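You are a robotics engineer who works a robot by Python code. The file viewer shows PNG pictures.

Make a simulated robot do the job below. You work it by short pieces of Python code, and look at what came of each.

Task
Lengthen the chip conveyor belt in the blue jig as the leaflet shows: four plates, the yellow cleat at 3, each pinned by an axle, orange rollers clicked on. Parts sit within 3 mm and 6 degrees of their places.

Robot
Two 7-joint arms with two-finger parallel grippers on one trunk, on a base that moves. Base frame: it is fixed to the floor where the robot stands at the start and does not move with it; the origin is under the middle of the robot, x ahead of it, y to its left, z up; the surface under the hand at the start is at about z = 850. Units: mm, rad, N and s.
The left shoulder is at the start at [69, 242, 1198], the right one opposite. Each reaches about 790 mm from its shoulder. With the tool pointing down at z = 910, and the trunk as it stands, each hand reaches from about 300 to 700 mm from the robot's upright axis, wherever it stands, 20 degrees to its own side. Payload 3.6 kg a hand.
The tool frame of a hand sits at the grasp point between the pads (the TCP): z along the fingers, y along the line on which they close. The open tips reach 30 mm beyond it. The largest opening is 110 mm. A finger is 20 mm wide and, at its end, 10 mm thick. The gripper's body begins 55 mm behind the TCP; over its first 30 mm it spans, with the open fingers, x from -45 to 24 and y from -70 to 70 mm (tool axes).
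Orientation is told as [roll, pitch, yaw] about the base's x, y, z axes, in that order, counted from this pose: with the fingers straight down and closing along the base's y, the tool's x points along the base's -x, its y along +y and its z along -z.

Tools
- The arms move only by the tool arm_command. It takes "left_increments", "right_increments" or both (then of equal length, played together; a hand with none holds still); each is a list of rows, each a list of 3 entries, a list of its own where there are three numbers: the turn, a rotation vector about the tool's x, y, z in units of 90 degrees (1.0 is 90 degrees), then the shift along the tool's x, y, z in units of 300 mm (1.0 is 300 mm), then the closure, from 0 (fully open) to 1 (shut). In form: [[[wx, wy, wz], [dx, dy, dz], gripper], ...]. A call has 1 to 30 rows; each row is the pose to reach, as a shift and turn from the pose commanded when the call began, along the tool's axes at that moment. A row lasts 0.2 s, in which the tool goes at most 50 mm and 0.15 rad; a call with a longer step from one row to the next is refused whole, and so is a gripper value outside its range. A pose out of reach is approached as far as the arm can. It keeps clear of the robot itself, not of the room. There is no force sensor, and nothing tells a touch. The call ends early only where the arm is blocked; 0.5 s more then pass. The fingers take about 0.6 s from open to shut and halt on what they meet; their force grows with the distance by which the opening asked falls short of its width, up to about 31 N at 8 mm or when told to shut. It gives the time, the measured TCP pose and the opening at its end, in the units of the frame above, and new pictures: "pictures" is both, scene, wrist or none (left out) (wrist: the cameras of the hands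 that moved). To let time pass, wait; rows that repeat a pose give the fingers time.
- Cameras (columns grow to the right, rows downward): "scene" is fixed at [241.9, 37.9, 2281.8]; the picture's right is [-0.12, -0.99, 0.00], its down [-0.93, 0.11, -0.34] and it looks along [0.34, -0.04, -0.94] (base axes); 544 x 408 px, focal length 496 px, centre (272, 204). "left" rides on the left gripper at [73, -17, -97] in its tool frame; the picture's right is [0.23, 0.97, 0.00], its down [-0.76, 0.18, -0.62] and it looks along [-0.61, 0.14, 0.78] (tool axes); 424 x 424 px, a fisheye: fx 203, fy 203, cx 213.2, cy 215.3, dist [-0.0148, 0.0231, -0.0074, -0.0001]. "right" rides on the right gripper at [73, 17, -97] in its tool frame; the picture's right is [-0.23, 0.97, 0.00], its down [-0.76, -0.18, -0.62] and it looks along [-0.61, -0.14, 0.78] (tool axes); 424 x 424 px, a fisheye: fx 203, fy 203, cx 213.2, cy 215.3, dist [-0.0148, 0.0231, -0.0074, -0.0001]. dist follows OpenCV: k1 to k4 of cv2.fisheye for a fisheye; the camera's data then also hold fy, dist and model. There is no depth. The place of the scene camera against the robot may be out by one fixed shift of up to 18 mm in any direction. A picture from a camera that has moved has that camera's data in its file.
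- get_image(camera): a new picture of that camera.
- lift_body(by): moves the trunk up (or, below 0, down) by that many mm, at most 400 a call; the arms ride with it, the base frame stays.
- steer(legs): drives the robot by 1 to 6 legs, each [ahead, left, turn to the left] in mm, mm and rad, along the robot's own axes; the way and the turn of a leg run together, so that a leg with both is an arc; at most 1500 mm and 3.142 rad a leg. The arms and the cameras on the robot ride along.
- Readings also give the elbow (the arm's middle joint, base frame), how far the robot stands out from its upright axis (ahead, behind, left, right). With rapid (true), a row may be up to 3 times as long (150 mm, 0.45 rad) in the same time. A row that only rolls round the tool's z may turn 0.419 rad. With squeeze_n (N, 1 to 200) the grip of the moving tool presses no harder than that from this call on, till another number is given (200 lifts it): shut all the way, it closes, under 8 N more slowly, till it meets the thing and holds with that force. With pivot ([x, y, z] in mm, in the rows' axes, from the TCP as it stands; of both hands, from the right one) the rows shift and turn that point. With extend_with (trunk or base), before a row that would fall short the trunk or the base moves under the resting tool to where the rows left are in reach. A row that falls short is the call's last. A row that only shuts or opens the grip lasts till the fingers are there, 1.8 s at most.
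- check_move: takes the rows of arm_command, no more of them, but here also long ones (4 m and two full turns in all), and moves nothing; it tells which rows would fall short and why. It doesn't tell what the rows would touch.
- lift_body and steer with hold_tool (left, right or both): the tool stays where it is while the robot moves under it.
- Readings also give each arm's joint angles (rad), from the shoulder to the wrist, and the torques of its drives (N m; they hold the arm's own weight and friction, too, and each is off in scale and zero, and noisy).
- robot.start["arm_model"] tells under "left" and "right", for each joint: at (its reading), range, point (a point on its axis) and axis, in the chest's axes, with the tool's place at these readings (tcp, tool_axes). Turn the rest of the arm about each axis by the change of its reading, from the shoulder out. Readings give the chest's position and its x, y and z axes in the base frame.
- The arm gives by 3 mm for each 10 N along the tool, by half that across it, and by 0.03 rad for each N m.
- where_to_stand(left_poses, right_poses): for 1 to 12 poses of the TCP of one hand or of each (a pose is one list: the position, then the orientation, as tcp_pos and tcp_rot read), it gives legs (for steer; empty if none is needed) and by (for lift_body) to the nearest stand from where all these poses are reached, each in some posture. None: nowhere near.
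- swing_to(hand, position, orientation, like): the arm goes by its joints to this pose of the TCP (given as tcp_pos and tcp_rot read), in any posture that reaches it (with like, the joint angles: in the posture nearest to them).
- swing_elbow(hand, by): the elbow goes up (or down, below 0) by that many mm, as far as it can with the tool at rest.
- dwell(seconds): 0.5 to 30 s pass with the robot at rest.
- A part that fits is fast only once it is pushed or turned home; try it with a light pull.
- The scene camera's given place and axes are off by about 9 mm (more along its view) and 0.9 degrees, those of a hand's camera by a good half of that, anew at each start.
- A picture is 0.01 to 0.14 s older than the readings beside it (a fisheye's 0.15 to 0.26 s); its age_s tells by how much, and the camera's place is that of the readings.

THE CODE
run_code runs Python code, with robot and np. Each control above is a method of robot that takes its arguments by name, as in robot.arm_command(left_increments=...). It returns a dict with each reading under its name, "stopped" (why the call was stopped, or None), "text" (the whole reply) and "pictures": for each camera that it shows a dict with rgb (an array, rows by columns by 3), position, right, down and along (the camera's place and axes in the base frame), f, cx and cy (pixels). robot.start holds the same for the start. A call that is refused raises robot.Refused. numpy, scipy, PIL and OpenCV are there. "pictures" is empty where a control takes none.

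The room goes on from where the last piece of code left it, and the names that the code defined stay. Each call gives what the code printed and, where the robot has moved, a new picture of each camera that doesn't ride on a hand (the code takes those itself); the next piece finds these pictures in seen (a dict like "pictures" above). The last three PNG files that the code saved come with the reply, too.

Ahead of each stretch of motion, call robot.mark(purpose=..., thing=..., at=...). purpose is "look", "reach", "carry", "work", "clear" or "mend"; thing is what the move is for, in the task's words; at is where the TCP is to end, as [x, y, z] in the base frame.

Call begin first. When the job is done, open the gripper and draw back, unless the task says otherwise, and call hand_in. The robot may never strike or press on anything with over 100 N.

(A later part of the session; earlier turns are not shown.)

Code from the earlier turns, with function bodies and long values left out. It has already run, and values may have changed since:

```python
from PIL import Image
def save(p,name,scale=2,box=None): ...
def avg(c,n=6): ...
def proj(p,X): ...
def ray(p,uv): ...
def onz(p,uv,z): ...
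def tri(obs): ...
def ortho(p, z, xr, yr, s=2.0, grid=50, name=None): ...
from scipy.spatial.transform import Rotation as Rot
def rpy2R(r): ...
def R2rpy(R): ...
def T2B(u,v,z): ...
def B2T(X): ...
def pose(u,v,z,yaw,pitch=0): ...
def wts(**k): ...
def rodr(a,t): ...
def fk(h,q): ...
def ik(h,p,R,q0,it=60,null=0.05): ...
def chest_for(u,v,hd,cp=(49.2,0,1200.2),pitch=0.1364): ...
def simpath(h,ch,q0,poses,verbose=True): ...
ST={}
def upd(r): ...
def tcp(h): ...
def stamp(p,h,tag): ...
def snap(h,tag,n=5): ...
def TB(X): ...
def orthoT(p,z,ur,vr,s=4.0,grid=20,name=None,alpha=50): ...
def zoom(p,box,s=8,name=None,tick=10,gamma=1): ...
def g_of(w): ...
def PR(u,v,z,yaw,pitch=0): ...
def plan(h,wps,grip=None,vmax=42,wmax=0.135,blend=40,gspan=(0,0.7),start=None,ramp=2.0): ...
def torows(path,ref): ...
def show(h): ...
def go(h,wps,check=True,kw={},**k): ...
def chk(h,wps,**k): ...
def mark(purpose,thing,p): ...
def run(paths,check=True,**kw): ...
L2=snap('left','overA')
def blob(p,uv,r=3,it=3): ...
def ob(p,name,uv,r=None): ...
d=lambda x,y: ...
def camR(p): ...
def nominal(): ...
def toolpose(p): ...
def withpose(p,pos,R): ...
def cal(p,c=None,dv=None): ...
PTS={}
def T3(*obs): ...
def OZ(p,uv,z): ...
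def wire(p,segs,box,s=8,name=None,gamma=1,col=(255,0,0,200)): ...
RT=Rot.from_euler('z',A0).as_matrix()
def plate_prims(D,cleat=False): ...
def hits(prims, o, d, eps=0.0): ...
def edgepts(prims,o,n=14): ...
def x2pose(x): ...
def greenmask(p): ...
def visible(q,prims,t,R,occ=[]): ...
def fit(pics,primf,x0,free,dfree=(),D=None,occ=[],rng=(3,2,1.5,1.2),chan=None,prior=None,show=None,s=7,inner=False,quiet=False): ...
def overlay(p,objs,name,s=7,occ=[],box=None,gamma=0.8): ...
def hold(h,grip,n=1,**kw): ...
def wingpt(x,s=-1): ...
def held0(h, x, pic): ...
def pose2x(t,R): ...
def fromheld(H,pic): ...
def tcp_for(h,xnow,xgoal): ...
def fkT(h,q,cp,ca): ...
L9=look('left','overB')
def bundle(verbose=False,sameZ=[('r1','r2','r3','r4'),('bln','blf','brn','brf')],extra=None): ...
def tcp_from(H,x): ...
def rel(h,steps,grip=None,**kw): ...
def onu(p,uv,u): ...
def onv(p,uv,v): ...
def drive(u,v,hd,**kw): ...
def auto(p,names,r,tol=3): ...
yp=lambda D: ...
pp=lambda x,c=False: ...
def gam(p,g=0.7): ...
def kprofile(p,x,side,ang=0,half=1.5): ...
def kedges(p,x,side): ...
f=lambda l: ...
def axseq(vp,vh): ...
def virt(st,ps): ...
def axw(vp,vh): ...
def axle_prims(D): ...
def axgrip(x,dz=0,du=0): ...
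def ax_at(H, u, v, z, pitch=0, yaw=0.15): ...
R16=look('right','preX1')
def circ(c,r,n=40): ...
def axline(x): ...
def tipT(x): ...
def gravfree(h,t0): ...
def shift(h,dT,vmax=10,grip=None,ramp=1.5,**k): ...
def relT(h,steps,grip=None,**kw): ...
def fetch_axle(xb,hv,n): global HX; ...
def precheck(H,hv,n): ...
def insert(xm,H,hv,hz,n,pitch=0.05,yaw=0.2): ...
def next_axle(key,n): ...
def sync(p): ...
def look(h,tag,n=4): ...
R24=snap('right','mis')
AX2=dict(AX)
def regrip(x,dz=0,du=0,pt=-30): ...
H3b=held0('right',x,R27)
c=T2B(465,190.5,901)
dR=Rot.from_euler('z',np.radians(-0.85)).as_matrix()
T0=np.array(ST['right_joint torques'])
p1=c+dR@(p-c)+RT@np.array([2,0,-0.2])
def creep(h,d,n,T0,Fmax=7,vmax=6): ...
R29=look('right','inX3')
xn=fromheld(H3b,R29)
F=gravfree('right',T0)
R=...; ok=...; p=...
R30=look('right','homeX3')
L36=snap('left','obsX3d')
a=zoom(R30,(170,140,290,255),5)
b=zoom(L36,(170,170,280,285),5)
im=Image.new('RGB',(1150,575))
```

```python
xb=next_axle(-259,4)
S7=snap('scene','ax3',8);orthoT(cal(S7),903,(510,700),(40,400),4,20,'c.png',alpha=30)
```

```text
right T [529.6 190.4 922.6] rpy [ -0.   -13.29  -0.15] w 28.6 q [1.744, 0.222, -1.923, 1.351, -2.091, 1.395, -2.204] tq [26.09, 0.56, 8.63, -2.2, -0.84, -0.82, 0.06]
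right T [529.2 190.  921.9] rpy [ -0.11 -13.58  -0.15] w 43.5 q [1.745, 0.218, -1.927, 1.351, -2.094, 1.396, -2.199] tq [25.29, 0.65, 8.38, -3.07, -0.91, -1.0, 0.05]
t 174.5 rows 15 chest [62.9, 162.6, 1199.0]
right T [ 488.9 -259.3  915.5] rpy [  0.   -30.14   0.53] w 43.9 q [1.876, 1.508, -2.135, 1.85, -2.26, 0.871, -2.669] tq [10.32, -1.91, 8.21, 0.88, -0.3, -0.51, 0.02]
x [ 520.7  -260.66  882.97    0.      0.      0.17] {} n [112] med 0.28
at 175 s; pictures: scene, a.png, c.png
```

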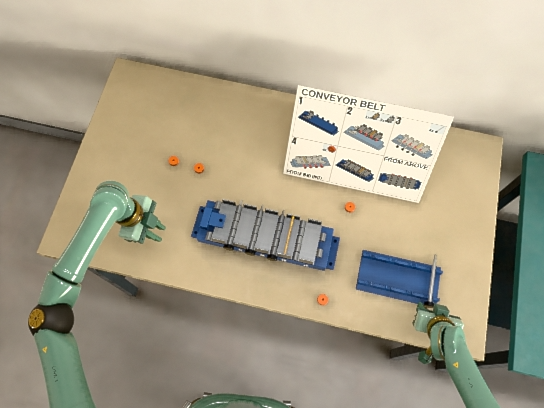

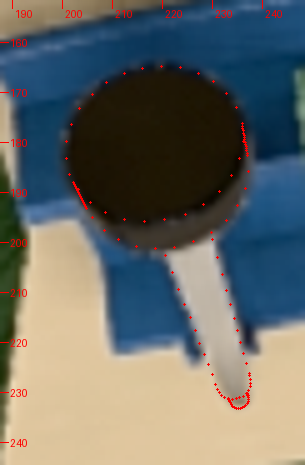

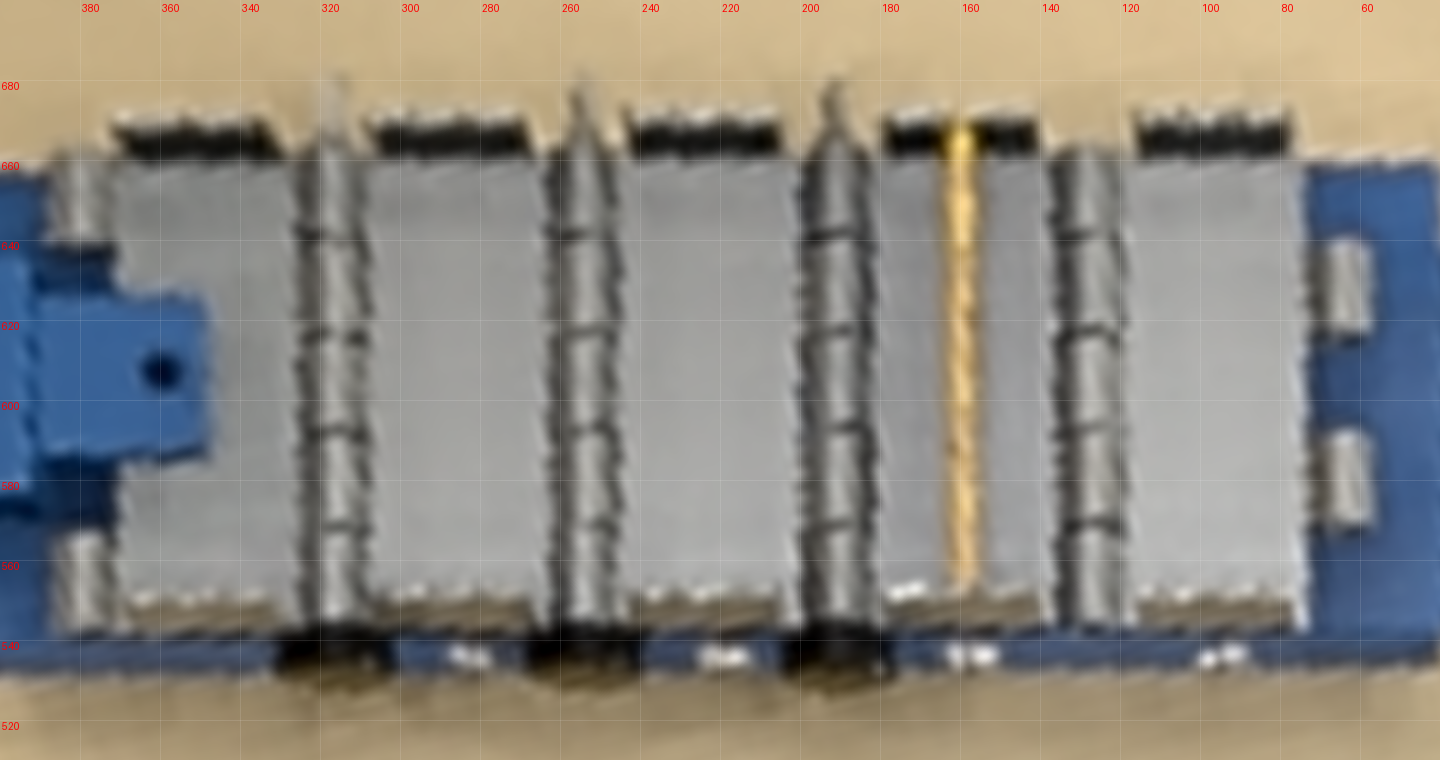

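```python
xb[2]=882.3
H4=fetch_axle(xb+[0.5,0,0,0,0,0],127.0,4)
Rb,xm=precheck(H4,127.0,4)
S8=snap('scene','preX4',8);orthoT(cal(S8),903,(400,690),(60,220),3,20,'c.png',alpha=30)
```

```text
t 176.0 rows 4 chest [63.0, 162.5, 1199.0]
right T [ 497.9 -260.5  897.9] rpy [  0.   -30.19  -0.15] w 43.9 q [1.831, 1.454, -2.147, 1.792, -2.257, 0.803, -2.608] tq [11.38, -1.11, 8.1, 0.04, -0.3, -0.37, 0.03]
right T [ 498.3 -260.9  898.4] rpy [ -0.   -29.85   0.02] w 28.5 q [1.831, 1.452, -2.145, 1.789, -2.25, 0.808, -2.616] tq [12.23, -1.68, 8.59, -0.24, -0.3, -0.5, -0.04]
x [ 519.97 -260.22  882.23    0.      0.54   -0.21] {} n [69] med 0.16
[-10.66825185  -0.01502669  23.88239897]
t 181.1 rows 13 chest [63.4, 162.7, 1198.4]
right T [367.3 128.  915.8] rpy [ -0.23 -30.31   0.7 ] w 28.5 q [1.796, 0.393, -2.107, 2.262, -2.833, 1.7, -1.478] tq [18.41, 0.46, 7.08, 0.89, -0.52, 0.01, -0.07]
x [388.81 126.84 900.08  -0.18  -1.76   0.66] {} n [37] med 0.23
[388.79100861 126.82203653 900.01190368  -0.1756693    0.0496461    0.32337649] [527.78874254 127.6065459  899.89146186] [527.73591749 128.44510678 904.34508175]
at 182 s; pictures: scene, a.png, c.png
```

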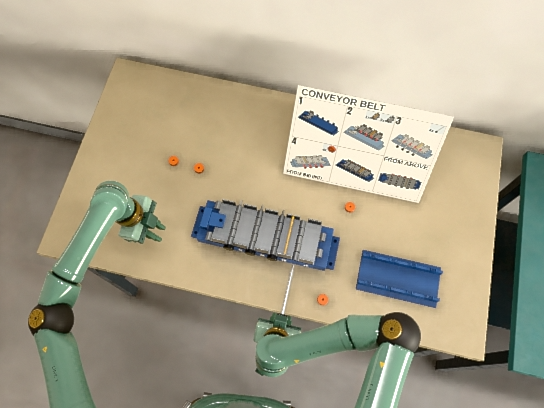

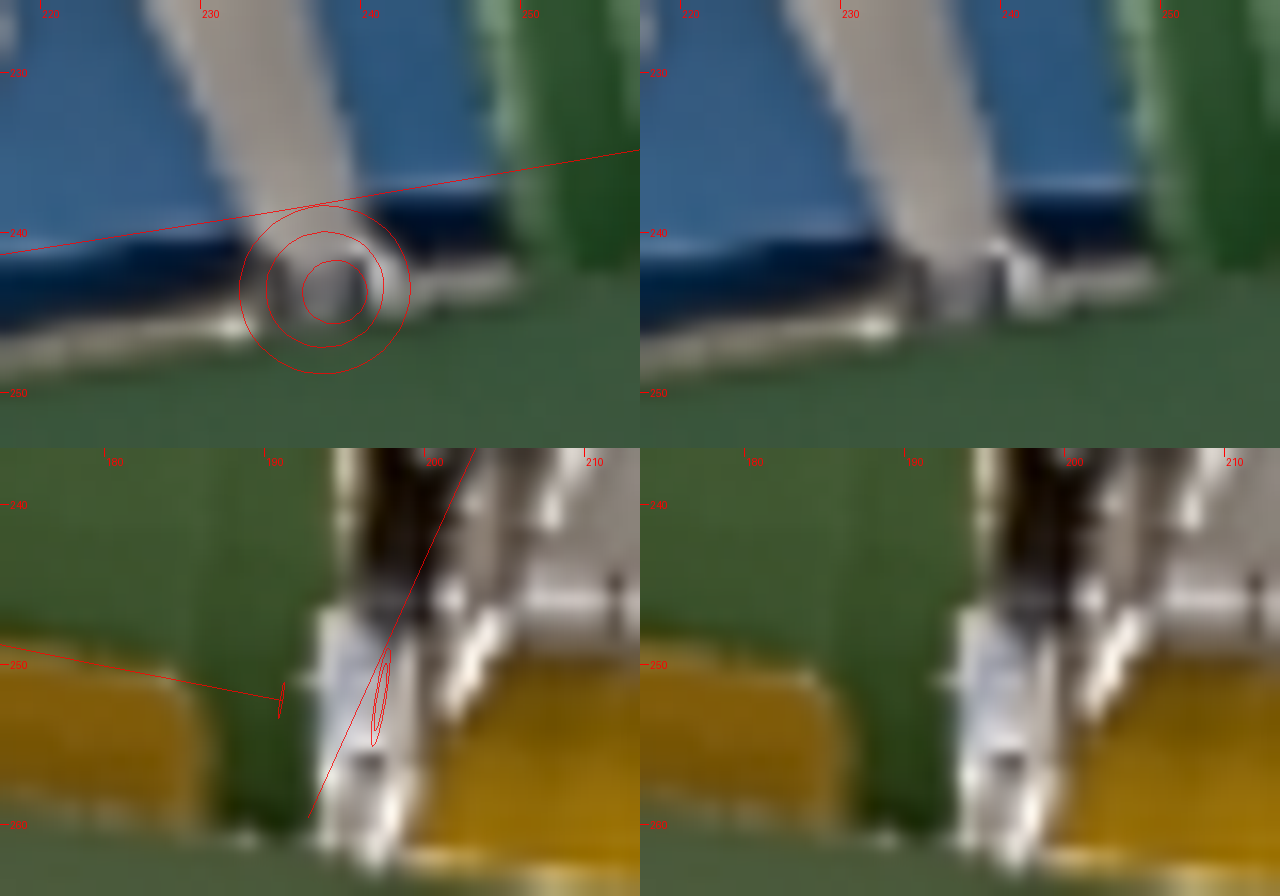

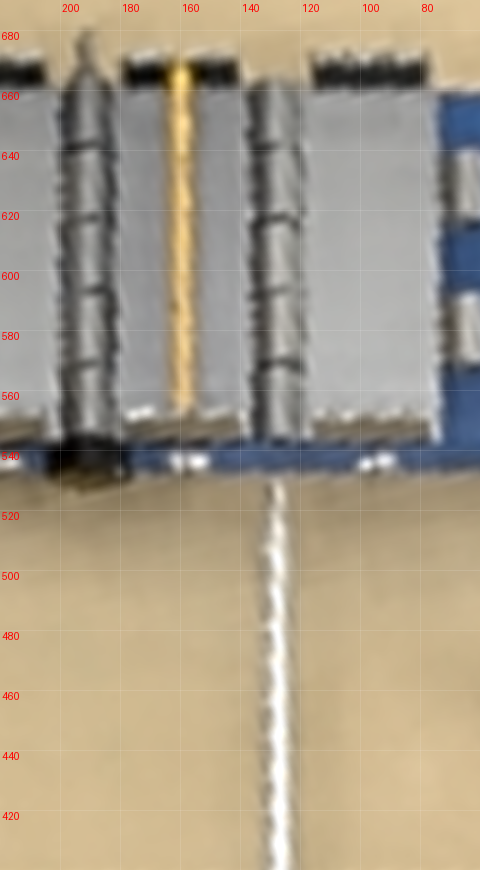

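```python
xn=fromheld(H4,Rb)
mark('work','fourth axle, pushed through hinge 4',ax_at(H4,542,127,900.7)[0])
T0=np.array(ST['right_joint torques'])
g=lambda u:tcp_for('right',xn,[u,126.6+(u-404)*0.003,900.8,xn[3],0,0.15])
go('right',[g(399),g(427)],vmax=7,blend=2,ramp=1.5);F=gravfree('right',T0);print(F,B2T(g(427)[0]))
R31=look('right','inX4')
a=zoom(Rb,(190,165,260,255),7);b=zoom(R31,(190,165,260,255),7);im=Image.new('RGB',(980,630));im.paste(a,(0,0));im.paste(b,(490,0));im.save('a.png')
```

```text
t 183.4 rows 7 chest [63.4, 162.7, 1198.4]
right T [405.8 126.5 915.8] rpy [ -0.11 -30.65   0.07] w 28.5 q [1.801, 0.431, -2.087, 2.157, -2.775, 1.607, -1.555] tq [18.82, -0.28, 7.47, 0.39, -0.7, 0.17, 0.02]
[0.4 0.  1.4] [443.99552488 126.34229515 916.60282788]
at 184 s; pictures: scene, a.png
```

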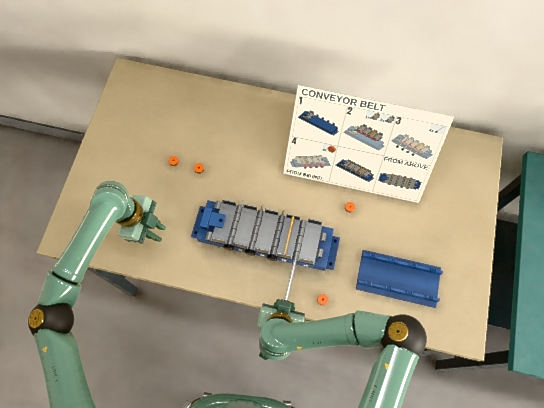

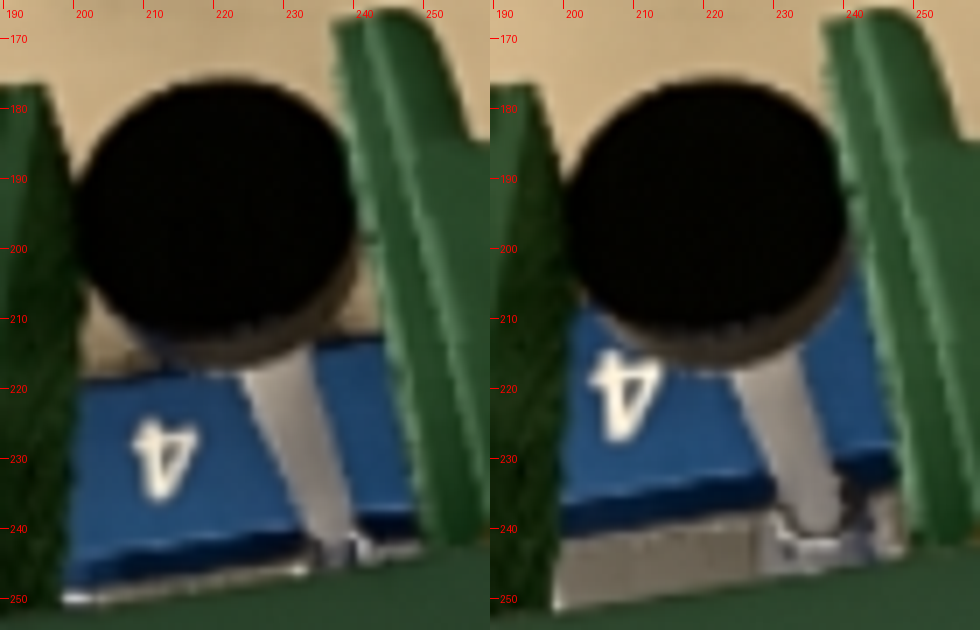

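```python
ok=creep('right',16,2,T0,vmax=8) and creep('right',25,3,T0,vmax=9)
if ok:
    p,R=tcp('right');u=B2T(p+R@H4[0])[0];print('head at',u)
    shift('right',[545-u,0,0],vmax=3.5)
R32=look('right','homeX4');L37=snap('left','obsX4d');print(ok,fromheld(H4,R32))
a=zoom(R32,(170,140,290,255),5);b=zoom(L37,(170,170,280,285),5);im=Image.new('RGB',(1150,575));im.paste(a,(0,0));im.paste(b,(600,0));im.save('a.png')
```

```text
right T [421.7 126.9 915.5] rpy [  0.   -30.94   0.13] w 28.5 q [1.798, 0.443, -2.082, 2.108, -2.752, 1.567, -1.588] tq [19.61, 0.63, 7.79, 0.38, -0.49, 0.11, -0.08]
  F [-0.2 -1.   3.2] lag 0.4
right T [437.8 126.8 916.1] rpy [ -0.11 -30.6    0.13] w 28.5 q [1.796, 0.449, -2.072, 2.056, -2.717, 1.529, -1.627] tq [19.77, -0.29, 7.79, -0.17, -0.49, 0.0, -0.05]
  F [0.2 0.1 2.5] lag 0.3
right T [461.7 127.3 915.5] rpy [ -0.11 -30.54   0.42] w 28.5 q [1.791, 0.456, -2.058, 1.974, -2.674, 1.468, -1.684] tq [19.4, 0.32, 7.45, -1.71, -0.63, -0.05, 0.0]
  F [ 3.6  0.2 -0.5] lag 1.1
right T [487.3 127.9 917.7] rpy [ -0.   -30.37   0.42] w 28.5 q [1.784, 0.456, -2.044, 1.883, -2.623, 1.412, -1.747] tq [19.93, 0.5, 6.62, -1.07, -0.56, 0.39, 0.13]
  F [ 1.5 -2.2  1.7] lag 0.5
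right T [511.6 127.5 918.2] rpy [ -0.06 -30.37   0.36] w 28.5 q [1.775, 0.447, -2.028, 1.785, -2.574, 1.361, -1.81] tq [20.31, 0.77, 6.68, -1.04, -0.71, 0.47, 0.13]
  F [ 1.3 -2.7  2.8] lag 1.2
head at 532.9129659897137
t 189.5 rows 5 chest [62.0, 163.6, 1198.5]
right T [521.3 127.  918. ] rpy [ -0.06 -30.25   0.36] w 28.5 q [1.77, 0.44, -2.023, 1.745, -2.55, 1.342, -1.836] tq [23.63, 1.14, 7.97, -4.29, -1.54, -0.31, 0.0]
lag [2.4 0.6 0.2] F [7.3 2.  1.2]
True [542.5382926  126.41072545 902.58337081  -0.12812686   0.25079362   0.11437715]
at 190 s; pictures: scene, a.png
```

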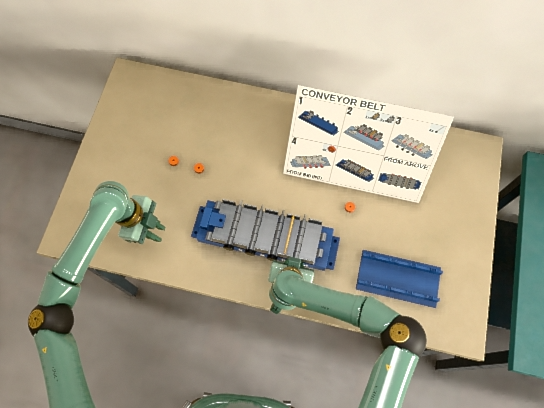

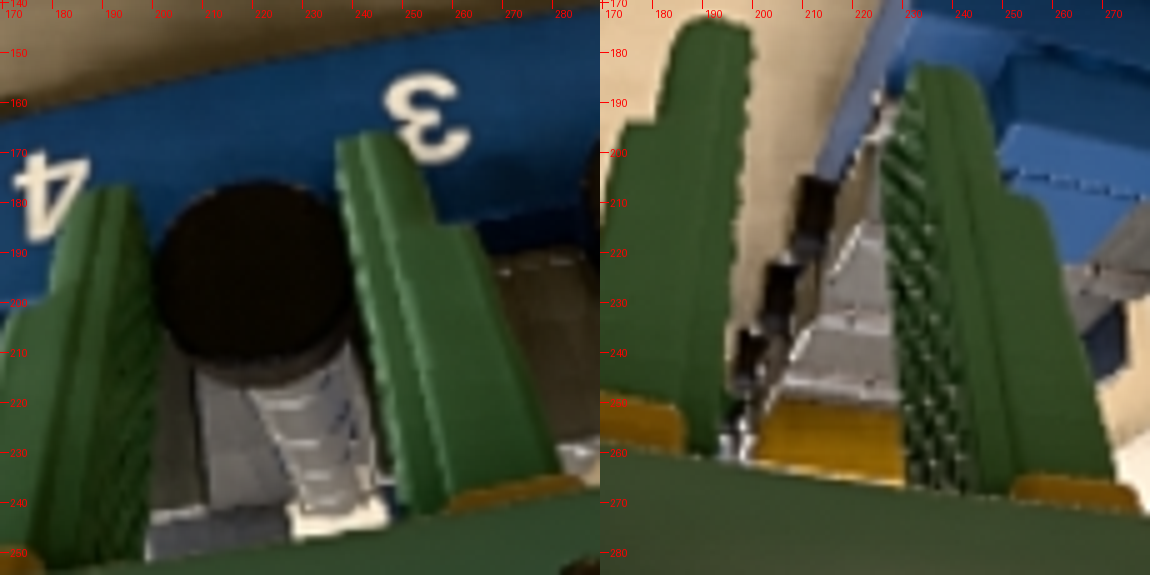

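```python
def RollU(phi): return Rot.from_rotvec(RT@np.array([np.radians(phi),0,0])).as_matrix()
def rollpose(u,v,z,al,phi):
    # roller centre at (u,v,z); tool behind it, camera behind
    R=RollU(phi)@PR(0,0,0,180,-(90-al))[1];return T2B(u,v,z)-R@np.array([-6.,0,27.]),R
def pickpose(u,v,al,yaw,dz=0):
    R=PR(0,0,0,yaw,al)[1];return T2B(u,v,853.5+dz)-R@np.array([-6.,0,27.]),R
def backpose(v,pt,psi,u=532):
    R=RollU(psi)@PR(0,0,0,0,pt)[1];return T2B(u,v,900.5)-R@np.array([-9.6,0,30.]),R
def best(h,ch,pr,q0s):
    c,Rc=ch;out=(-9,None,None)
    for q0 in q0s:
        q,e,m,el=ik(h,Rc.T@(pr[0]-c),Rc.T@pr[1],q0,it=30,null=0.08)
        m=min(m,(q[3]-0.45)) if e<1 else -e/100
        if m>out[0]: out=(m,q,B2T(Rc@el+c))
    return out
qLs=[[1.4,0.8,-1.3,1.4,2.0,-1.9,-1.65]];qRs=[[1.75,0.1,-1.95,1.6,-2.2,1.5,-1.9]]
import time;t_=time.time()
res=[]
for st in [(u,v,hd) for u in (150,200) for v in (250,320,390) for hd in (-10,-20,-30)]:
    ch=chest_for(*st)
    a=max([(min(best('left',ch,rollpose(u,v,900.5,52,phi),qLs)[0] for u,v in((720,316),(720,253))),phi) for phi in (0,-25,-45)])
    b=max([(min(best('right',ch,backpose(v,-25,psi),qRs)[0] for v in (316,253)),psi) for psi in (0,25,45)])
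    res.append((round(min(a[0],b[0]),2),st,np.round(a,2),np.round(b,2)))
for r in sorted(res,key=lambda r:-r[0])[:10]: print(r)
print(time.time()-t_, B2T(rollpose(675,316,900.5,52,-25)[0]-rollpose(675,316,900.5,52,-25)[1][:,2]*190))
```

```text
(np.float64(0.29), (200, 390, -30), array([  0.35, -45.  ]), array([ 0.29, 45.  ]))
(np.float64(0.2), (150, 320, -30), array([  0.2, -25. ]), array([ 0.31, 25.  ]))
(np.float64(0.18), (200, 390, -20), array([  0.22, -45.  ]), array([0.18, 0.  ]))
(np.float64(0.15), (150, 390, -30), array([  0.15, -45.  ]), array([ 0.48, 45.  ]))
(np.float64(0.15), (200, 320, -30), array([  0.24, -25.  ]), array([ 0.15, 25.  ]))
(np.float64(0.12), (200, 250, -30), array([  0.17, -25.  ]), array([ 0.12, 25.  ]))
(np.float64(0.12), (200, 320, -20), array([  0.26, -45.  ]), array([0.12, 0.  ]))
(np.float64(0.11), (150, 250, -30), array([  0.11, -25.  ]), array([ 0.15, 45.  ]))
(np.float64(0.08), (150, 250, -20), array([  0.08, -25.  ]), array([ 0.18, 25.  ]))
(np.float64(0.04), (200, 250, -10), array([  0.18, -25.  ]), array([0.04, 0.  ]))
9.325859069824219 [ 813.32660467  386.70587978 1052.12924852]
at 190 s; pictures: none, as the robot has not moved
```

```python
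def asl(pr): return list(pr[0])+list(R2rpy(pr[1]))
def simw(h,ch,q0,wps,names=None):
    c,Rc=ch;q=np.array(q0,float);x,R,_,_=fk(h,q)
    for i,(pp_,RR) in enumerate(wps):
        p1=Rc.T@(pp_-c);R1=Rc.T@RR
        rv=Rot.from_matrix(R1@R.T).as_rotvec();n=int(max(np.linalg.norm(p1-x)/50,np.linalg.norm(rv)/.2))+1;we=0;wm=9
        for k in range(1,n+1):
            q,e,m,el=ik(h,x+(p1-x)*k/n,Rot.from_rotvec(rv*k/n).as_matrix()@R,q,it=14);we=max(we,e);wm=min(wm,m)
        x,R=p1,R1
        print(' ',np.round(B2T(pp_)),'rot',int(np.degrees(np.linalg.norm(rv))),'q',np.round(q,2),'err %.0f/%.0f m %.2f'%(e,we,wm),'el',np.round(B2T(Rc@el+c)))
    return q
st=(195,370,-28);ch=chest_for(*st)
for yw in (180,150,115):
    print(yw)
    simw('left',ch,ST['left_joint angles'],[pickpose(773,562,52,yw,60),pickpose(773,562,52,yw),pickpose(773,562,52,yw,70),rollpose(715,316,925,52,-30),rollpose(675,316,900.5,52,-30),pickpose(767,479,52,yw,60),pickpose(767,479,52,yw),rollpose(715,253,925,52,-30)])
simw('right',ch,ST['right_joint angles'],[backpose(316,-25,30,510),backpose(316,-25,30),backpose(253,-25,30)]);
```

```text
180
  [755. 562. 935.] rot 87 q [ 0.92  1.56 -1.4   2.38  0.51 -1.43 -0.92] err 0/0 m 0.13 el [ 539.  814. 1178.]
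  [755. 562. 875.] rot 0 q [ 0.76  1.44 -1.4   2.24  0.33 -1.39 -0.83] err 0/0 m 0.20 el [ 551.  801. 1146.]
  [755. 562. 945.] rot 0 q [ 0.81  1.57 -1.26  2.4   0.55 -1.43 -0.94] err 0/0 m 0.12 el [ 536.  816. 1182.]
  [736. 325. 940.] rot 93 q [ 1.15  0.7  -1.01  1.23  2.63 -2.04 -1.7 ] err 0/0 m 0.14 el [ 653.  608. 1077.]
  [696. 325. 916.] rot 0 q [ 1.01  0.74 -0.95  1.42  2.52 -1.93 -1.68] err 0/0 m 0.35 el [ 636.  628. 1053.]
  [749. 479. 935.] rot 93 q [ 0.74  1.23 -1.11  2.36  0.7  -1.82 -0.9 ] err 0/0 m 0.15 el [ 577.  764. 1099.]
  [749. 479. 875.] rot 0 q [ 0.64  1.16 -1.16  2.23  0.49 -1.7  -0.89] err 0/0 m 0.21 el [ 571.  756. 1072.]
  [736. 262. 940.] rot 93 q [ 1.19  0.51 -0.97  1.08  2.54 -2.06 -1.66] err 0/0 m 0.29 el [ 655.  548. 1071.]
150
  [758. 571. 935.] rot 106 q [ 0.82  1.78 -1.38  2.25  0.04 -0.52 -1.34] err 0/0 m 0.24 el [ 499.  835. 1229.]
  [758. 571. 875.] rot 0 q [ 0.76  1.64 -1.46  2.12 -0.25 -0.57 -1.09] err 0/0 m 0.32 el [ 522.  825. 1193.]
  [758. 571. 945.] rot 0 q [ 0.71  1.81 -1.26  2.27  0.05 -0.52 -1.32] err 0/0 m 0.25 el [ 499.  833. 1241.]
  [736. 325. 940.] rot 89 q [ 1.11  0.68 -0.93  1.23  2.61 -2.1  -1.65] err 0/0 m 0.26 el [ 649.  605. 1069.]
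  [696. 325. 916.] rot 0 q [ 0.98  0.73 -0.9   1.42  2.5  -1.97 -1.65] err 0/0 m 0.36 el [ 633.  626. 1047.]
  [752. 488. 935.] rot 89 q [ 0.19  1.52 -0.63  2.33  0.37 -0.89 -1.49] err 0/0 m 0.19 el [ 537.  814. 1168.]
  [752. 488. 875.] rot 0 q [ 0.16  1.37 -0.7   2.19  0.19 -0.84 -1.5 ] err 0/0 m 0.25 el [ 532.  807. 1118.]
  [736. 262. 940.] rot 89 q [ 1.18  0.51 -0.96  1.08  2.54 -2.07 -1.65] err 0/0 m 0.32 el [ 655.  547. 1070.]
115
  [766. 578. 935.] rot 131 q [ 2.62  2.1  -2.56  1.89  2.05 -1.01 -2.99] err 85/85 m 0.01 el [ 439.  829. 1070.]
  [766. 578. 875.] rot 0 q [ 2.96  2.56 -2.5   1.82  1.79 -1.64 -2.99] err 104/104 m 0.01 el [407. 743. 953.]
  [766. 578. 945.] rot 0 q [ 2.96  2.56 -2.42  1.94  1.92 -1.85 -2.99] err 106/106 m 0.01 el [406. 745. 954.]
  [736. 325. 940.] rot 95 q [ 1.2   0.72 -1.11  1.23  2.65 -1.98 -1.75] err 0/58 m 0.01 el [ 656.  611. 1087.]
  [696. 325. 916.] rot 0 q [ 1.05  0.76 -1.01  1.42  2.53 -1.89 -1.72] err 0/0 m 0.33 el [ 639.  631. 1061.]
  [760. 495. 935.] rot 95 q [-0.    0.55  0.46  2.03  1.72 -1.62 -2.99] err 34/34 m 0.01 el [442. 710. 938.]
  [760. 495. 875.] rot 0 q [ 0.13  0.2   0.61  1.91  1.62 -1.9  -2.99] err 53/53 m 0.01 el [424. 612. 895.]
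  [736. 262. 940.] rot 95 q [ 1.15  0.48 -0.88  1.08  2.51 -2.13 -1.61] err 0/21 m 0.01 el [ 651.  544. 1062.]
  [489. 304. 921.] rot 47 q [ 1.49  0.27 -1.88  2.26 -2.82  1.14 -1.57] err 0/0 m 0.05 el [ 380.  -65. 1122.]
  [511. 304. 921.] rot 0 q [ 1.49  0.26 -1.86  2.18 -2.74  1.1  -1.62] err 0/0 m 0.12 el [ 382.  -62. 1122.]
  [511. 241. 921.] rot 0 q [ 1.47  0.48 -1.83  2.23 -2.63  1.   -1.79] err 0/0 m 0.17 el [ 334. -112. 1124.]
at 190 s; pictures: none, as the robot has not moved
```

```python
mark('clear','fourth axle',T2B(420,150,1010))
relT('right',[(-2,0,0)]);hold('right',44)
p,R=tcp('right')
go('right',[(p+RT@np.array([-32,0,26]),R),PR(420,150,1010,25,-18)],blend=18,grip=0,gspan=(0.45,1))
def vchk(h,st,wps): print(robot.check_move(**{h+'_increments':torows(virt(st,wps),tcp(h))})['text'])
for st in [(195,370,-28),(180,350,-28)]:
    print(st)
    vchk('right',st,[backpose(316,-18,28,505),backpose(316,-18,28),backpose(316,-18,28,512),backpose(253,-18,28,512),backpose(253,-18,28)])
    vchk('left',st,[pickpose(773,562,52,172,60),pickpose(773,562,52,172),pickpose(773,562,52,172,70),rollpose(715,316,925,52,-30),rollpose(675,316,900.5,52,-30),pickpose(767,479,52,170,60),pickpose(767,479,52,170),pickpose(767,479,52,170,70),rollpose(715,253,925,52,-30),rollpose(675,253,900,52,-30)])
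```

```text
right T [521.3 127.  918. ] rpy [ -0.11 -30.25   0.25] w 28.5 q [1.77, 0.44, -2.023, 1.747, -2.552, 1.344, -1.836] tq [21.0, 1.82, 7.11, -3.27, -1.3, -0.33, 0.0]
right T [522. 127. 918.] rpy [ -0.   -30.37   0.25] w 43.7 q [1.77, 0.443, -2.023, 1.745, -2.55, 1.34, -1.838] tq [20.08, 0.77, 6.68, -1.5, -0.69, -0.31, 0.02]
t 192.9 rows 7 chest [63.3, 162.2, 1198.5]
right T [ 421.2  150.1 1008.2] rpy [ -0.29 -18.16  24.94] w 0.0 q [1.998, 0.513, -1.923, 2.046, -2.149, 1.388, -2.251] tq [20.02, 0.41, 8.33, -1.36, -0.2, -0.04, -0.03]
(195, 370, -28)
right hand would fall short: row 1 (row 1: the arm would meet the robot's body; short by 17.0 mm and 0.035 rad; another posture of the arm reaches the last pose; with extend_with the robot looks for a place from which the rows are in reach)
every row is in reach
(180, 350, -28)
every row is in reach
every row is in reach
at 193 s; pictures: scene
```

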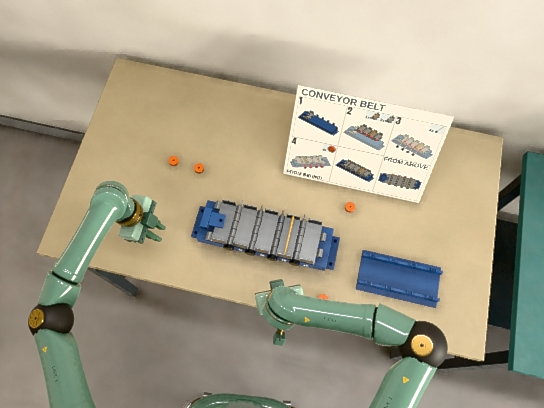

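```python
def vok(h,st,wps):
    t=robot.check_move(**{h+'_increments':torows(virt(st,wps),tcp(h))})['text'];return 'ok' if 'every row' in t else t[22:110]
for st in [(170,345,-29),(185,350,-29),(155,335,-29),(160,350,-32)]:
    print(st,vok('right',st,[backpose(316,-13,28,505),backpose(316,-13,28),backpose(316,-13,28,512),backpose(253,-13,28,512),backpose(253,-13,28)]),
      vok('left',st,[pickpose(773,562,52,172,60),pickpose(773,562,52,172),pickpose(773,562,52,172,70),rollpose(715,316,925,52,-30),rollpose(675,316,900.5,52,-30),pickpose(767,479,52,170,60),pickpose(767,479,52,170),pickpose(767,479,52,170,70),rollpose(715,253,925,52,-30),rollpose(675,253,900,52,-30)]))
print(onz(cal(S7),np.array([[297.8,85.],[453.5,116.5]]),1050).round(), B2T(onz(cal(S7),np.array([[283,173.3],[418.5,202.5]]),847)).round())
for z in (1030,1060,1090): print(z,B2T(onz(cal(S7),np.array([[297.8,85.],[453.5,116.5]]),z)).round())
```

```text
(170, 345, -29) ok ok
(185, 350, -29) ok ok
(155, 335, -29) ok ok
(160, 350, -32) ok ok
[[1020. -134. 1050.]
 [ 871. -548. 1050.]] [[ 815.  222.  847.]
 [ 819. -198.  847.]]
1030 [[1016.  230. 1030.]
 [1020. -217. 1030.]]
1060 [[ 996.  227. 1060.]
 [1000. -209. 1060.]]
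1090 [[ 977.  225. 1090.]
 [ 980. -201. 1090.]]
at 193 s; pictures: scene
```

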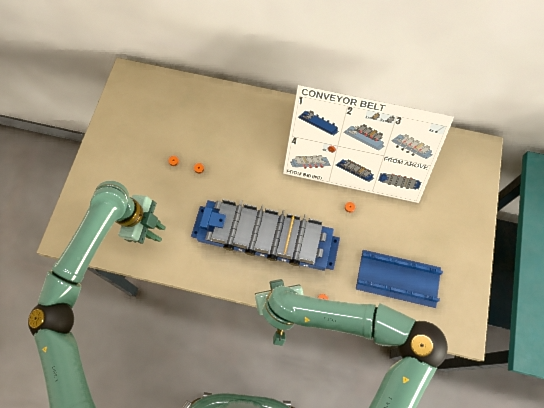

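```python
r1=B2T(PTS['r1']);r2=B2T(PTS['r2'])
mark('reach','first orange roller',pickpose(r1[0],r1[1],52,172)[0])
r=drive(170,345,-29)
def RP(u,v,al,yaw,back=0,dz=0):
    p,R=pickpose(u,v,al,yaw,dz);return p-R[:,2]*back,R
pl=plan('left',[RP(r1[0],r1[1]-30,45,176,10,110),RP(r1[0],r1[1],52,172,12,32)],blend=25,grip=46)
pr=plan('right',[backpose(316,-13,28,490)[0:1][0]+np.array([0,0,70]) if False else (backpose(316,-13,28,490)[0]+np.array([0,0,80]),backpose(316,-13,28)[1]),backpose(316,-13,28,508)],blend=25)
for a,b in zip(pl,pr+[pr[-1]]*20): print(np.round(B2T(a[0])),np.round(B2T(b[0])))
print(len(pl),len(pr))
```

```text
t 196.1 stopped None base [171. 347.] -29.5
left T [ 812.   270.6 1019.4] rpy [   0.06  -20.28 -127.41] w 21.7 q [1.482, 0.632, -1.114, 1.117, 2.29, -2.049, -0.557] tq [16.09, 2.31, 5.77, 1.76, 0.35, 0.35, 0.03]
right T [ 529.4   48.  1007.4] rpy [ -0.29 -18.16 -12.82] w 0.0 q [1.998, 0.515, -1.922, 2.047, -2.149, 1.389, -2.251] tq [18.89, -0.5, 7.89, -1.24, -0.34, -0.19, -0.03]
[ 811.  277. 1019.] [ 527.   58. 1007.]
[ 807.  294. 1017.] [ 521.   89. 1007.]
[ 801.  318. 1015.] [ 512.  129. 1006.]
[ 796.  342. 1013.] [ 503.  170. 1006.]
[ 790.  365. 1010.] [ 494.  211. 1005.]
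[ 784.  389. 1008.] [ 485.  252. 1005.]
[ 779.  413. 1006.] [ 477.  292. 1002.]
[ 773.  436. 1003.] [483. 303. 965.]
[ 768.  460. 1001.] [490. 303. 935.]
[762. 484. 999.] [492. 303. 924.]
[757. 508. 996.] [492. 303. 924.]
[751. 532. 989.] [492. 303. 924.]
[748. 550. 952.] [492. 303. 924.]
[747. 562. 924.] [492. 303. 924.]
[746. 566. 914.] [492. 303. 924.]
15 10
at 196 s; pictures: scene
```

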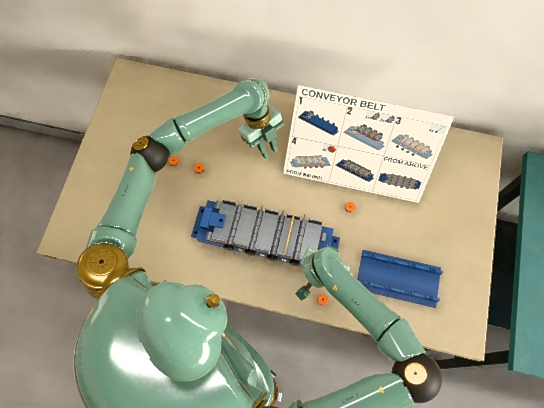

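```python
run({'left':pl,'right':pr})
L38=look('left','overR1');R33=snap('right','back1');sync(R33)
save(L38,'l.png',2);save(R33,'r.png',2)
c=proj(cal(L38),PTS['r1']);print(c,blob(L38,c,5))
zoom(L38,(int(c[0])-35,int(c[1])-35,int(c[0])+35,int(c[1])+35),10,'a.png')
```

```text
CHECK: right hand would fall short: row 7 (row 7: the arm would meet the robot's body; short by 6.0 mm and 0.017 rad; another posture of the arm reaches the last pose; with extend_with the robot looks for a place from which the rows are in reach)
Traceback (most recent call last):
  File "code94", line 2, in <module>
    run({'left':pl,'right':pr})
    ~~~^^^^^^^^^^^^^^^^^^^^^^^^
  File "code10", line 11, in run
    print('CHECK:',c['text']);raise RuntimeError('check failed')
                              ^^^^^^^^^^^^^^^^^^^^^^^^^^^^^^^^^^
RuntimeError: check failed
at 196 s; pictures: scene
```

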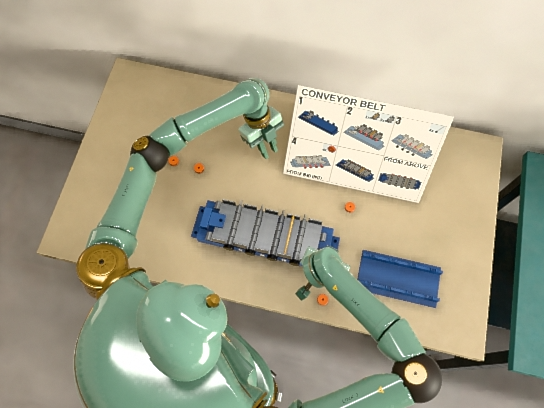

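```python
pr=plan('right',[(backpose(300,-13,28,512)[0]+np.array([0,0,55]),backpose(316,-13,28)[1]),backpose(316,-13,28,514)],blend=20)
run({'left':pl,'right':pr})
L38=look('left','overR1');R33=snap('right','back1');sync(R33)
save(L38,'l.png',2);save(R33,'r.png',2)
c=proj(cal(L38),PTS['r1']);print(c,blob(L38,c,5))
zoom(L38,(int(c[0])-35,int(c[1])-35,int(c[0])+35,int(c[1])+35),10,'a.png')
```

```text
t 199.6 rows 15 chest [311.4, 226.8, 1198.0]
left T [746.7 565.8 913.3] rpy [ -0.23  51.91 171.9 ] w 46.2 q [0.778, 1.696, -1.388, 2.276, 0.225, -1.028, -0.991] tq [4.68, 9.85, 5.37, 1.93, -0.34, -0.45, -0.07]
right T [498.  301.8 924.6] rpy [ 28.48 -11.46  -6.11] w 0.0 q [1.555, 0.115, -1.798, 1.983, -2.274, 1.058, -1.908] tq [16.91, -1.18, 8.68, 1.58, -0.14, -0.48, 0.0]
[208.59294367 199.88323235] [206.90635316 198.45073119]
at 200 s; pictures: scene, l.png, r.png, a.png
```

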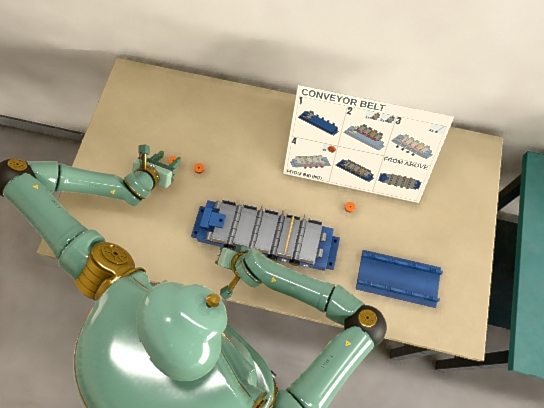

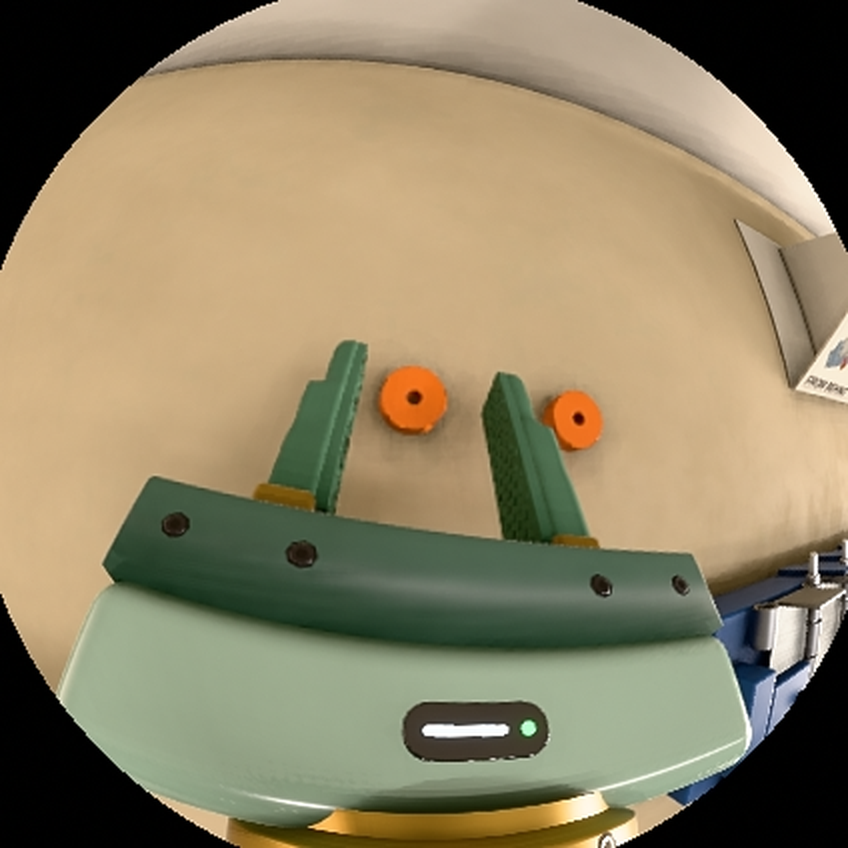

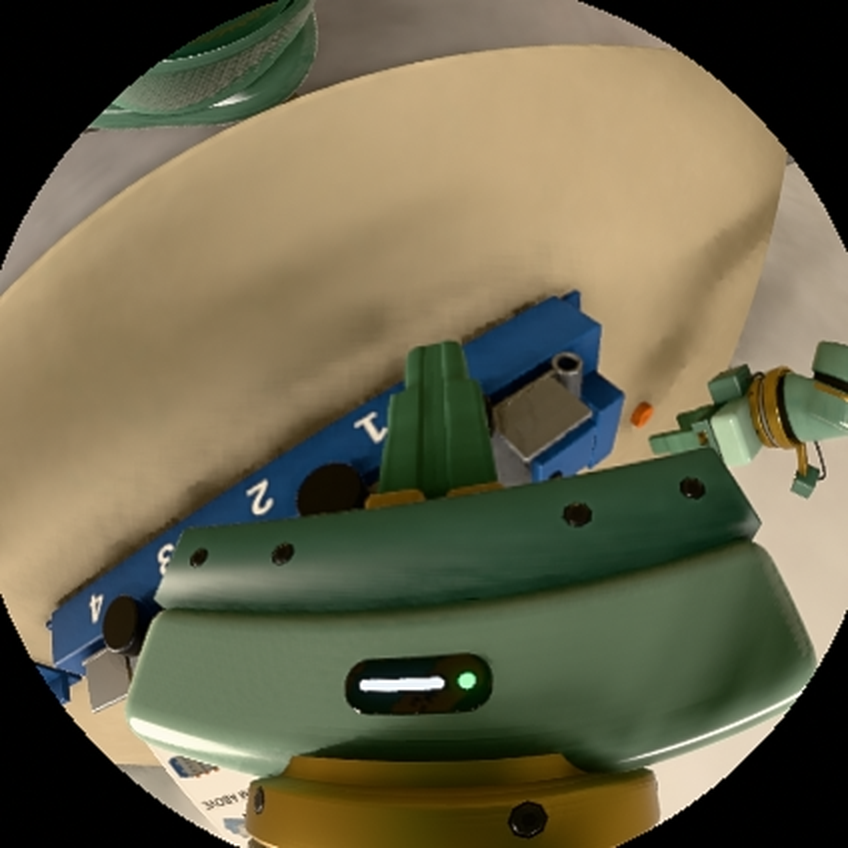

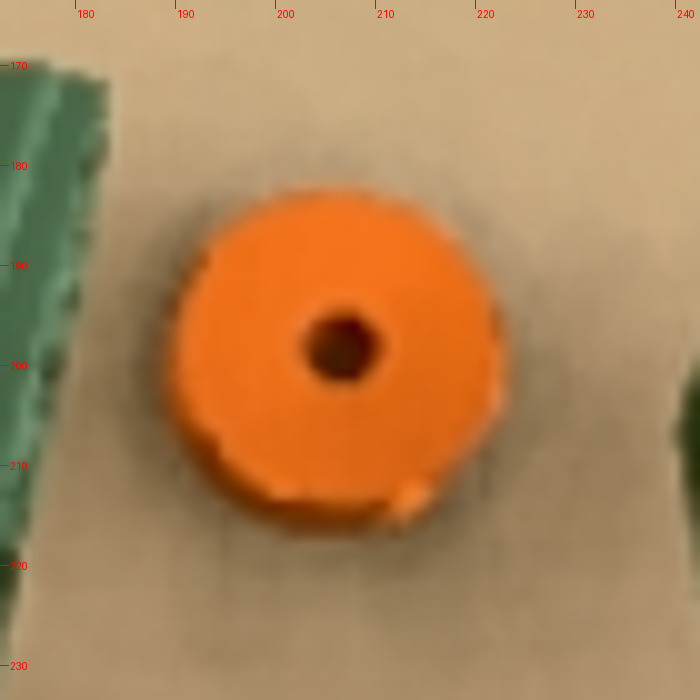

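```python
auto(L38,['r1','r2'],6,tol=4);auto(R24,['r4'],4,tol=4) if False else None
bundle();sync(L38)
rr=OZ(L38,blob(L38,(207,198.4),6),859.8);print(rr)
RO=dict(r=14.4,T=12.)
def roller_prims(D): return [('c',np.array([0.,0,0]),(D['r'],D['T']/2))]
orange=lambda p:((p['rgb'][...,0].astype(float)-p['rgb'][...,2])/(p['rgb'][...,0]+20.)*300)[...,None]
for p,n in ((R24,'r4'),(R16,'r4'),(L2,'r2'),(L9,'r2')):
    c=B2T(PTS[n]);fit([p],roller_prims,[c[0],c[1],853.7,0,90,0],[0,1],('r','T'),D=RO,chan=orange)
go('left',[RP(rr[0],rr[1],52,172,3,10),RP(rr[0],rr[1],52,172,0,1.0)],vmax=14,blend=4)
L39=look('left','atR1');q=cal(L39)
c=proj(q,TB(rr));h=blob(L39,c,7);X=onz(q,h,859.8);print(c,h,B2T(X),q['tR'].T@(X-[0,0,6]-q['tp']))
print('low corner',B2T(q['tp']+q['tR']@[-9.6,0,30]))
zoom(L39,(150,150,280,260),7,'a.png')
```

```text
overR1 r1 [-1.7  -1.44]
overR1 r2 [-1.6 -1.6]
left [ 0.66 -2.76  2.32 -6.29 -0.06 -5.94] [0.33 0.29 0.34 1.39 1.52 1.33]
right [ 0.4  -6.07 -4.19  2.15 -2.9  -0.75] [0.35 0.28 0.35 1.22 1.7  1.15]
scene [ -0.81  -4.73 -23.29  -2.04   1.7    5.77] [7.09 7.12 3.96 4.76 5.23 1.78]
hw 9.66 cost 42.4 279
overA left [-1.8  0.3  0.7  0.1 -0.3 -1.6]
st1 right [ 2.   1.1 -0.   0.2 -0.2 -2. ]
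atA left [-1.2  0.7  0.2  0.1  0.4 -0.2]
hover1 left [ 0.6 -0.9  3.7 -0.1  0.   0.1]
overR1 left [-0.9 -0.4  0.1 -0.2  0.2 -0.4]
{'blf': [636.6, 429.6, 855.8], 'bln': [566.9, 429.4, 855.8], 'brf': [638.9, 25.4, 855.8], 'brn': [569.1, 25.0, 855.8], 'cb': [602.2, 356.8, 919.6], 'r1': [773.4, 562.5, 859.9], 'r2': [768.2, 479.3, 859.9], 'r3': [752.8, 2.5, 859.9], 'r4': [463.5, 26.2, 859.9]}
('overA', 'left', (1, 1), array([-0.84727477,  0.00627036]))
('overA', 'left', (-1, 1), array([-0.86385101,  0.39448933]))
('overY', 'right', (1, 1), array([-0.83399285,  0.26870364]))
[773.43417426 562.62879228 859.8       ]
x [467.67  22.7  853.7    0.    90.     0.  ] {'r': np.float64(14.79), 'T': np.float64(11.52)} n [59] med 0.1
x [465.78  26.28 853.7    0.    90.     0.  ] {'r': np.float64(14.16), 'T': np.float64(10.89)} n [58] med 0.15
x [769.08 479.06 853.7    0.    90.     0.  ] {'r': np.float64(15.33), 'T': np.float64(8.96)} n [60] med 0.18
x [767.68 480.5  853.7    0.    90.     0.  ] {'r': np.float64(15.14), 'T': np.float64(10.48)} n [54] med 0.32
t 201.4 rows 5 chest [311.2, 226.9, 1198.0]
left T [756.2 564.7 878. ] rpy [ -0.23  51.97 171.85] w 46.1 q [0.744, 1.595, -1.415, 2.162, 0.133, -1.014, -0.937] tq [4.57, 9.69, 4.84, 1.35, -0.23, -0.37, -0.05]
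[213.08031474 197.54699895] [212.63539838 195.76535902] [774.73870524 562.95182749 859.8       ] [-7.00199378  0.08445472 28.96114232]
low corner [773.97708541 563.14869649 851.11352052]
at 202 s; pictures: scene, a.png
```

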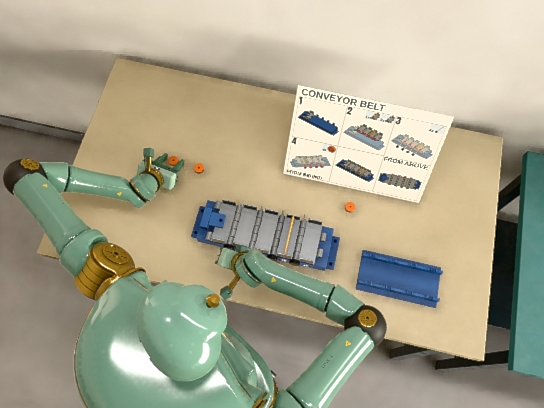

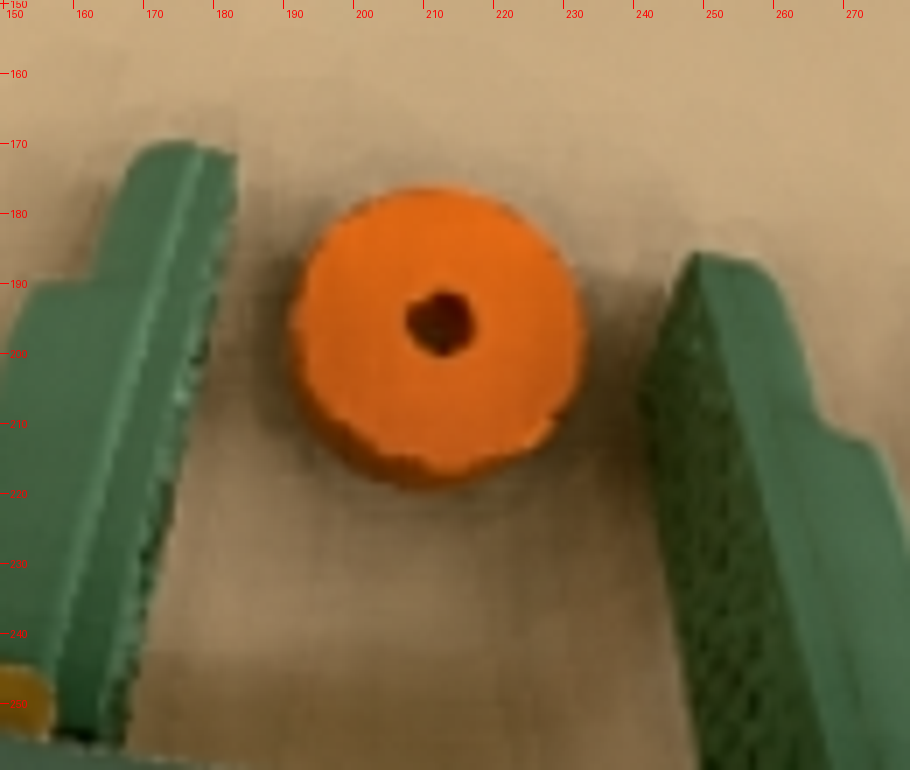

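```python
relT('left',[(2.4,-0.3,-0.7)])
hold('left',0)
L40=look('left','gripR1');q=cal(L40)
def rollerH(p,ztop=859.8):
    q=cal(p);h=blob(p,proj(q,q['tp']+q['tR']@np.array([-1.5,0,23.5])),8);X=onz(q,h,ztop)
    Rr=RT@Rot.from_euler('y',-90,degrees=True).as_matrix()   # model a-axis points up (to the back face)
    H=(q['tR'].T@(X-[0,0,5.8]-q['tp']),q['tR'].T@np.array([0,0,1.]));print('hole px',h,'centre in tool',H[0],'axis',H[1]);return H,h
HR,hpx=rollerH(L40)
print('low corner',B2T(q['tp']+q['tR']@[-9.6,0,30]))
zoom(L40,(170,150,260,240),7,'a.png')
```

```text
left T [758.1 564.6 875.9] rpy [  0.    51.85 171.9 ] w 46.1 q [0.745, 1.593, -1.412, 2.157, 0.138, -1.009, -0.946] tq [5.35, 10.12, 5.08, 0.98, -0.36, -0.31, -0.15]
left T [758.3 565.1 876.8] rpy [  0.06  51.85 171.79] w 28.0 q [0.745, 1.593, -1.412, 2.155, 0.134, -1.002, -0.946] tq [4.33, 9.8, 4.7, 0.82, -0.14, -0.3, -0.05]
hole px [212.82699811 198.6489784 ] centre in tool [-7.83975677  0.44028522 26.76370386] axis [ 0.78664718  0.00067473 -0.61740242]
low corner [776.02023965 563.42352331 850.61691547]
at 204 s; pictures: scene, a.png
```

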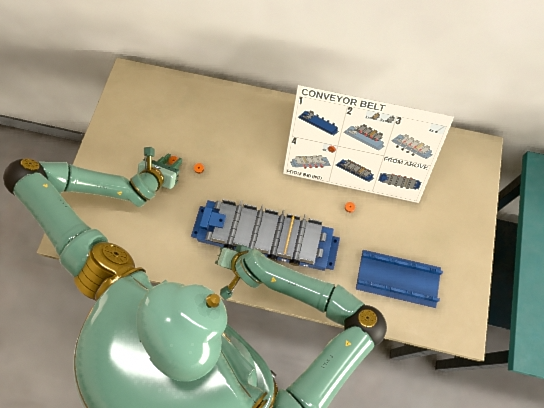

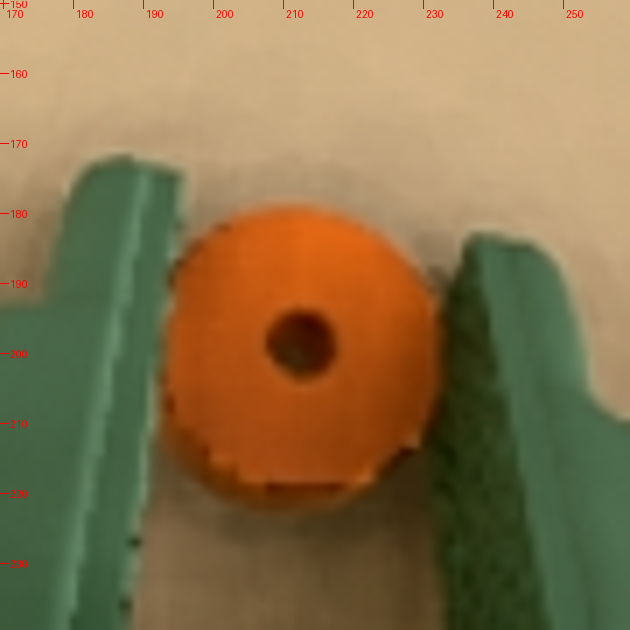

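```python
def roller_at(H,u,v,z,phi,yaw=0.15):
    R0_=RollU(phi)@PR(0,0,0,180,-38)[1];a=R0_@H[1];b=RT@np.array([np.cos(np.radians(yaw)),np.sin(np.radians(yaw)),0])
    R=Rot.align_vectors([b],[a])[0].as_matrix()@R0_;return T2B(u,v,z)-R@H[0],R
def upoff(phi,d): return -d*np.sin(np.radians(phi)),d*np.cos(np.radians(phi))
dv,dz=upoff(-30,27)
mark('carry','first orange roller to axle 1',roller_at(HR,675,316.3,900.3,-30)[0])
p,R=tcp('left');tg=roller_at(HR,702,316.3+dv,900.3+dz,-30)
go('left',[(p+[0,0,70],R),(tg[0]+RT@np.array([15,25,30]),tg[1]),tg],blend=20)
L41=look('left','preR1')
print(blob(L41,hpx,8),hpx)
save(L41,'l.png',2.5);zoom(L41,(160,160,270,270),9,'a.png',gamma=.8)
```

```text
t 207.5 rows 17 chest [311.1, 227.7, 1200.5]
left T [723.4 337.1 936.2] rpy [ 36.21 -31.97 158.96] w 28.0 q [1.175, 0.845, -1.107, 1.258, 2.695, -1.993, -1.81] tq [13.88, 3.91, 6.25, 1.77, 0.72, 0.35, -0.06]
[212.99062715 197.21939795] [212.82699811 198.6489784 ]
at 208 s; pictures: scene, l.png, a.png
```

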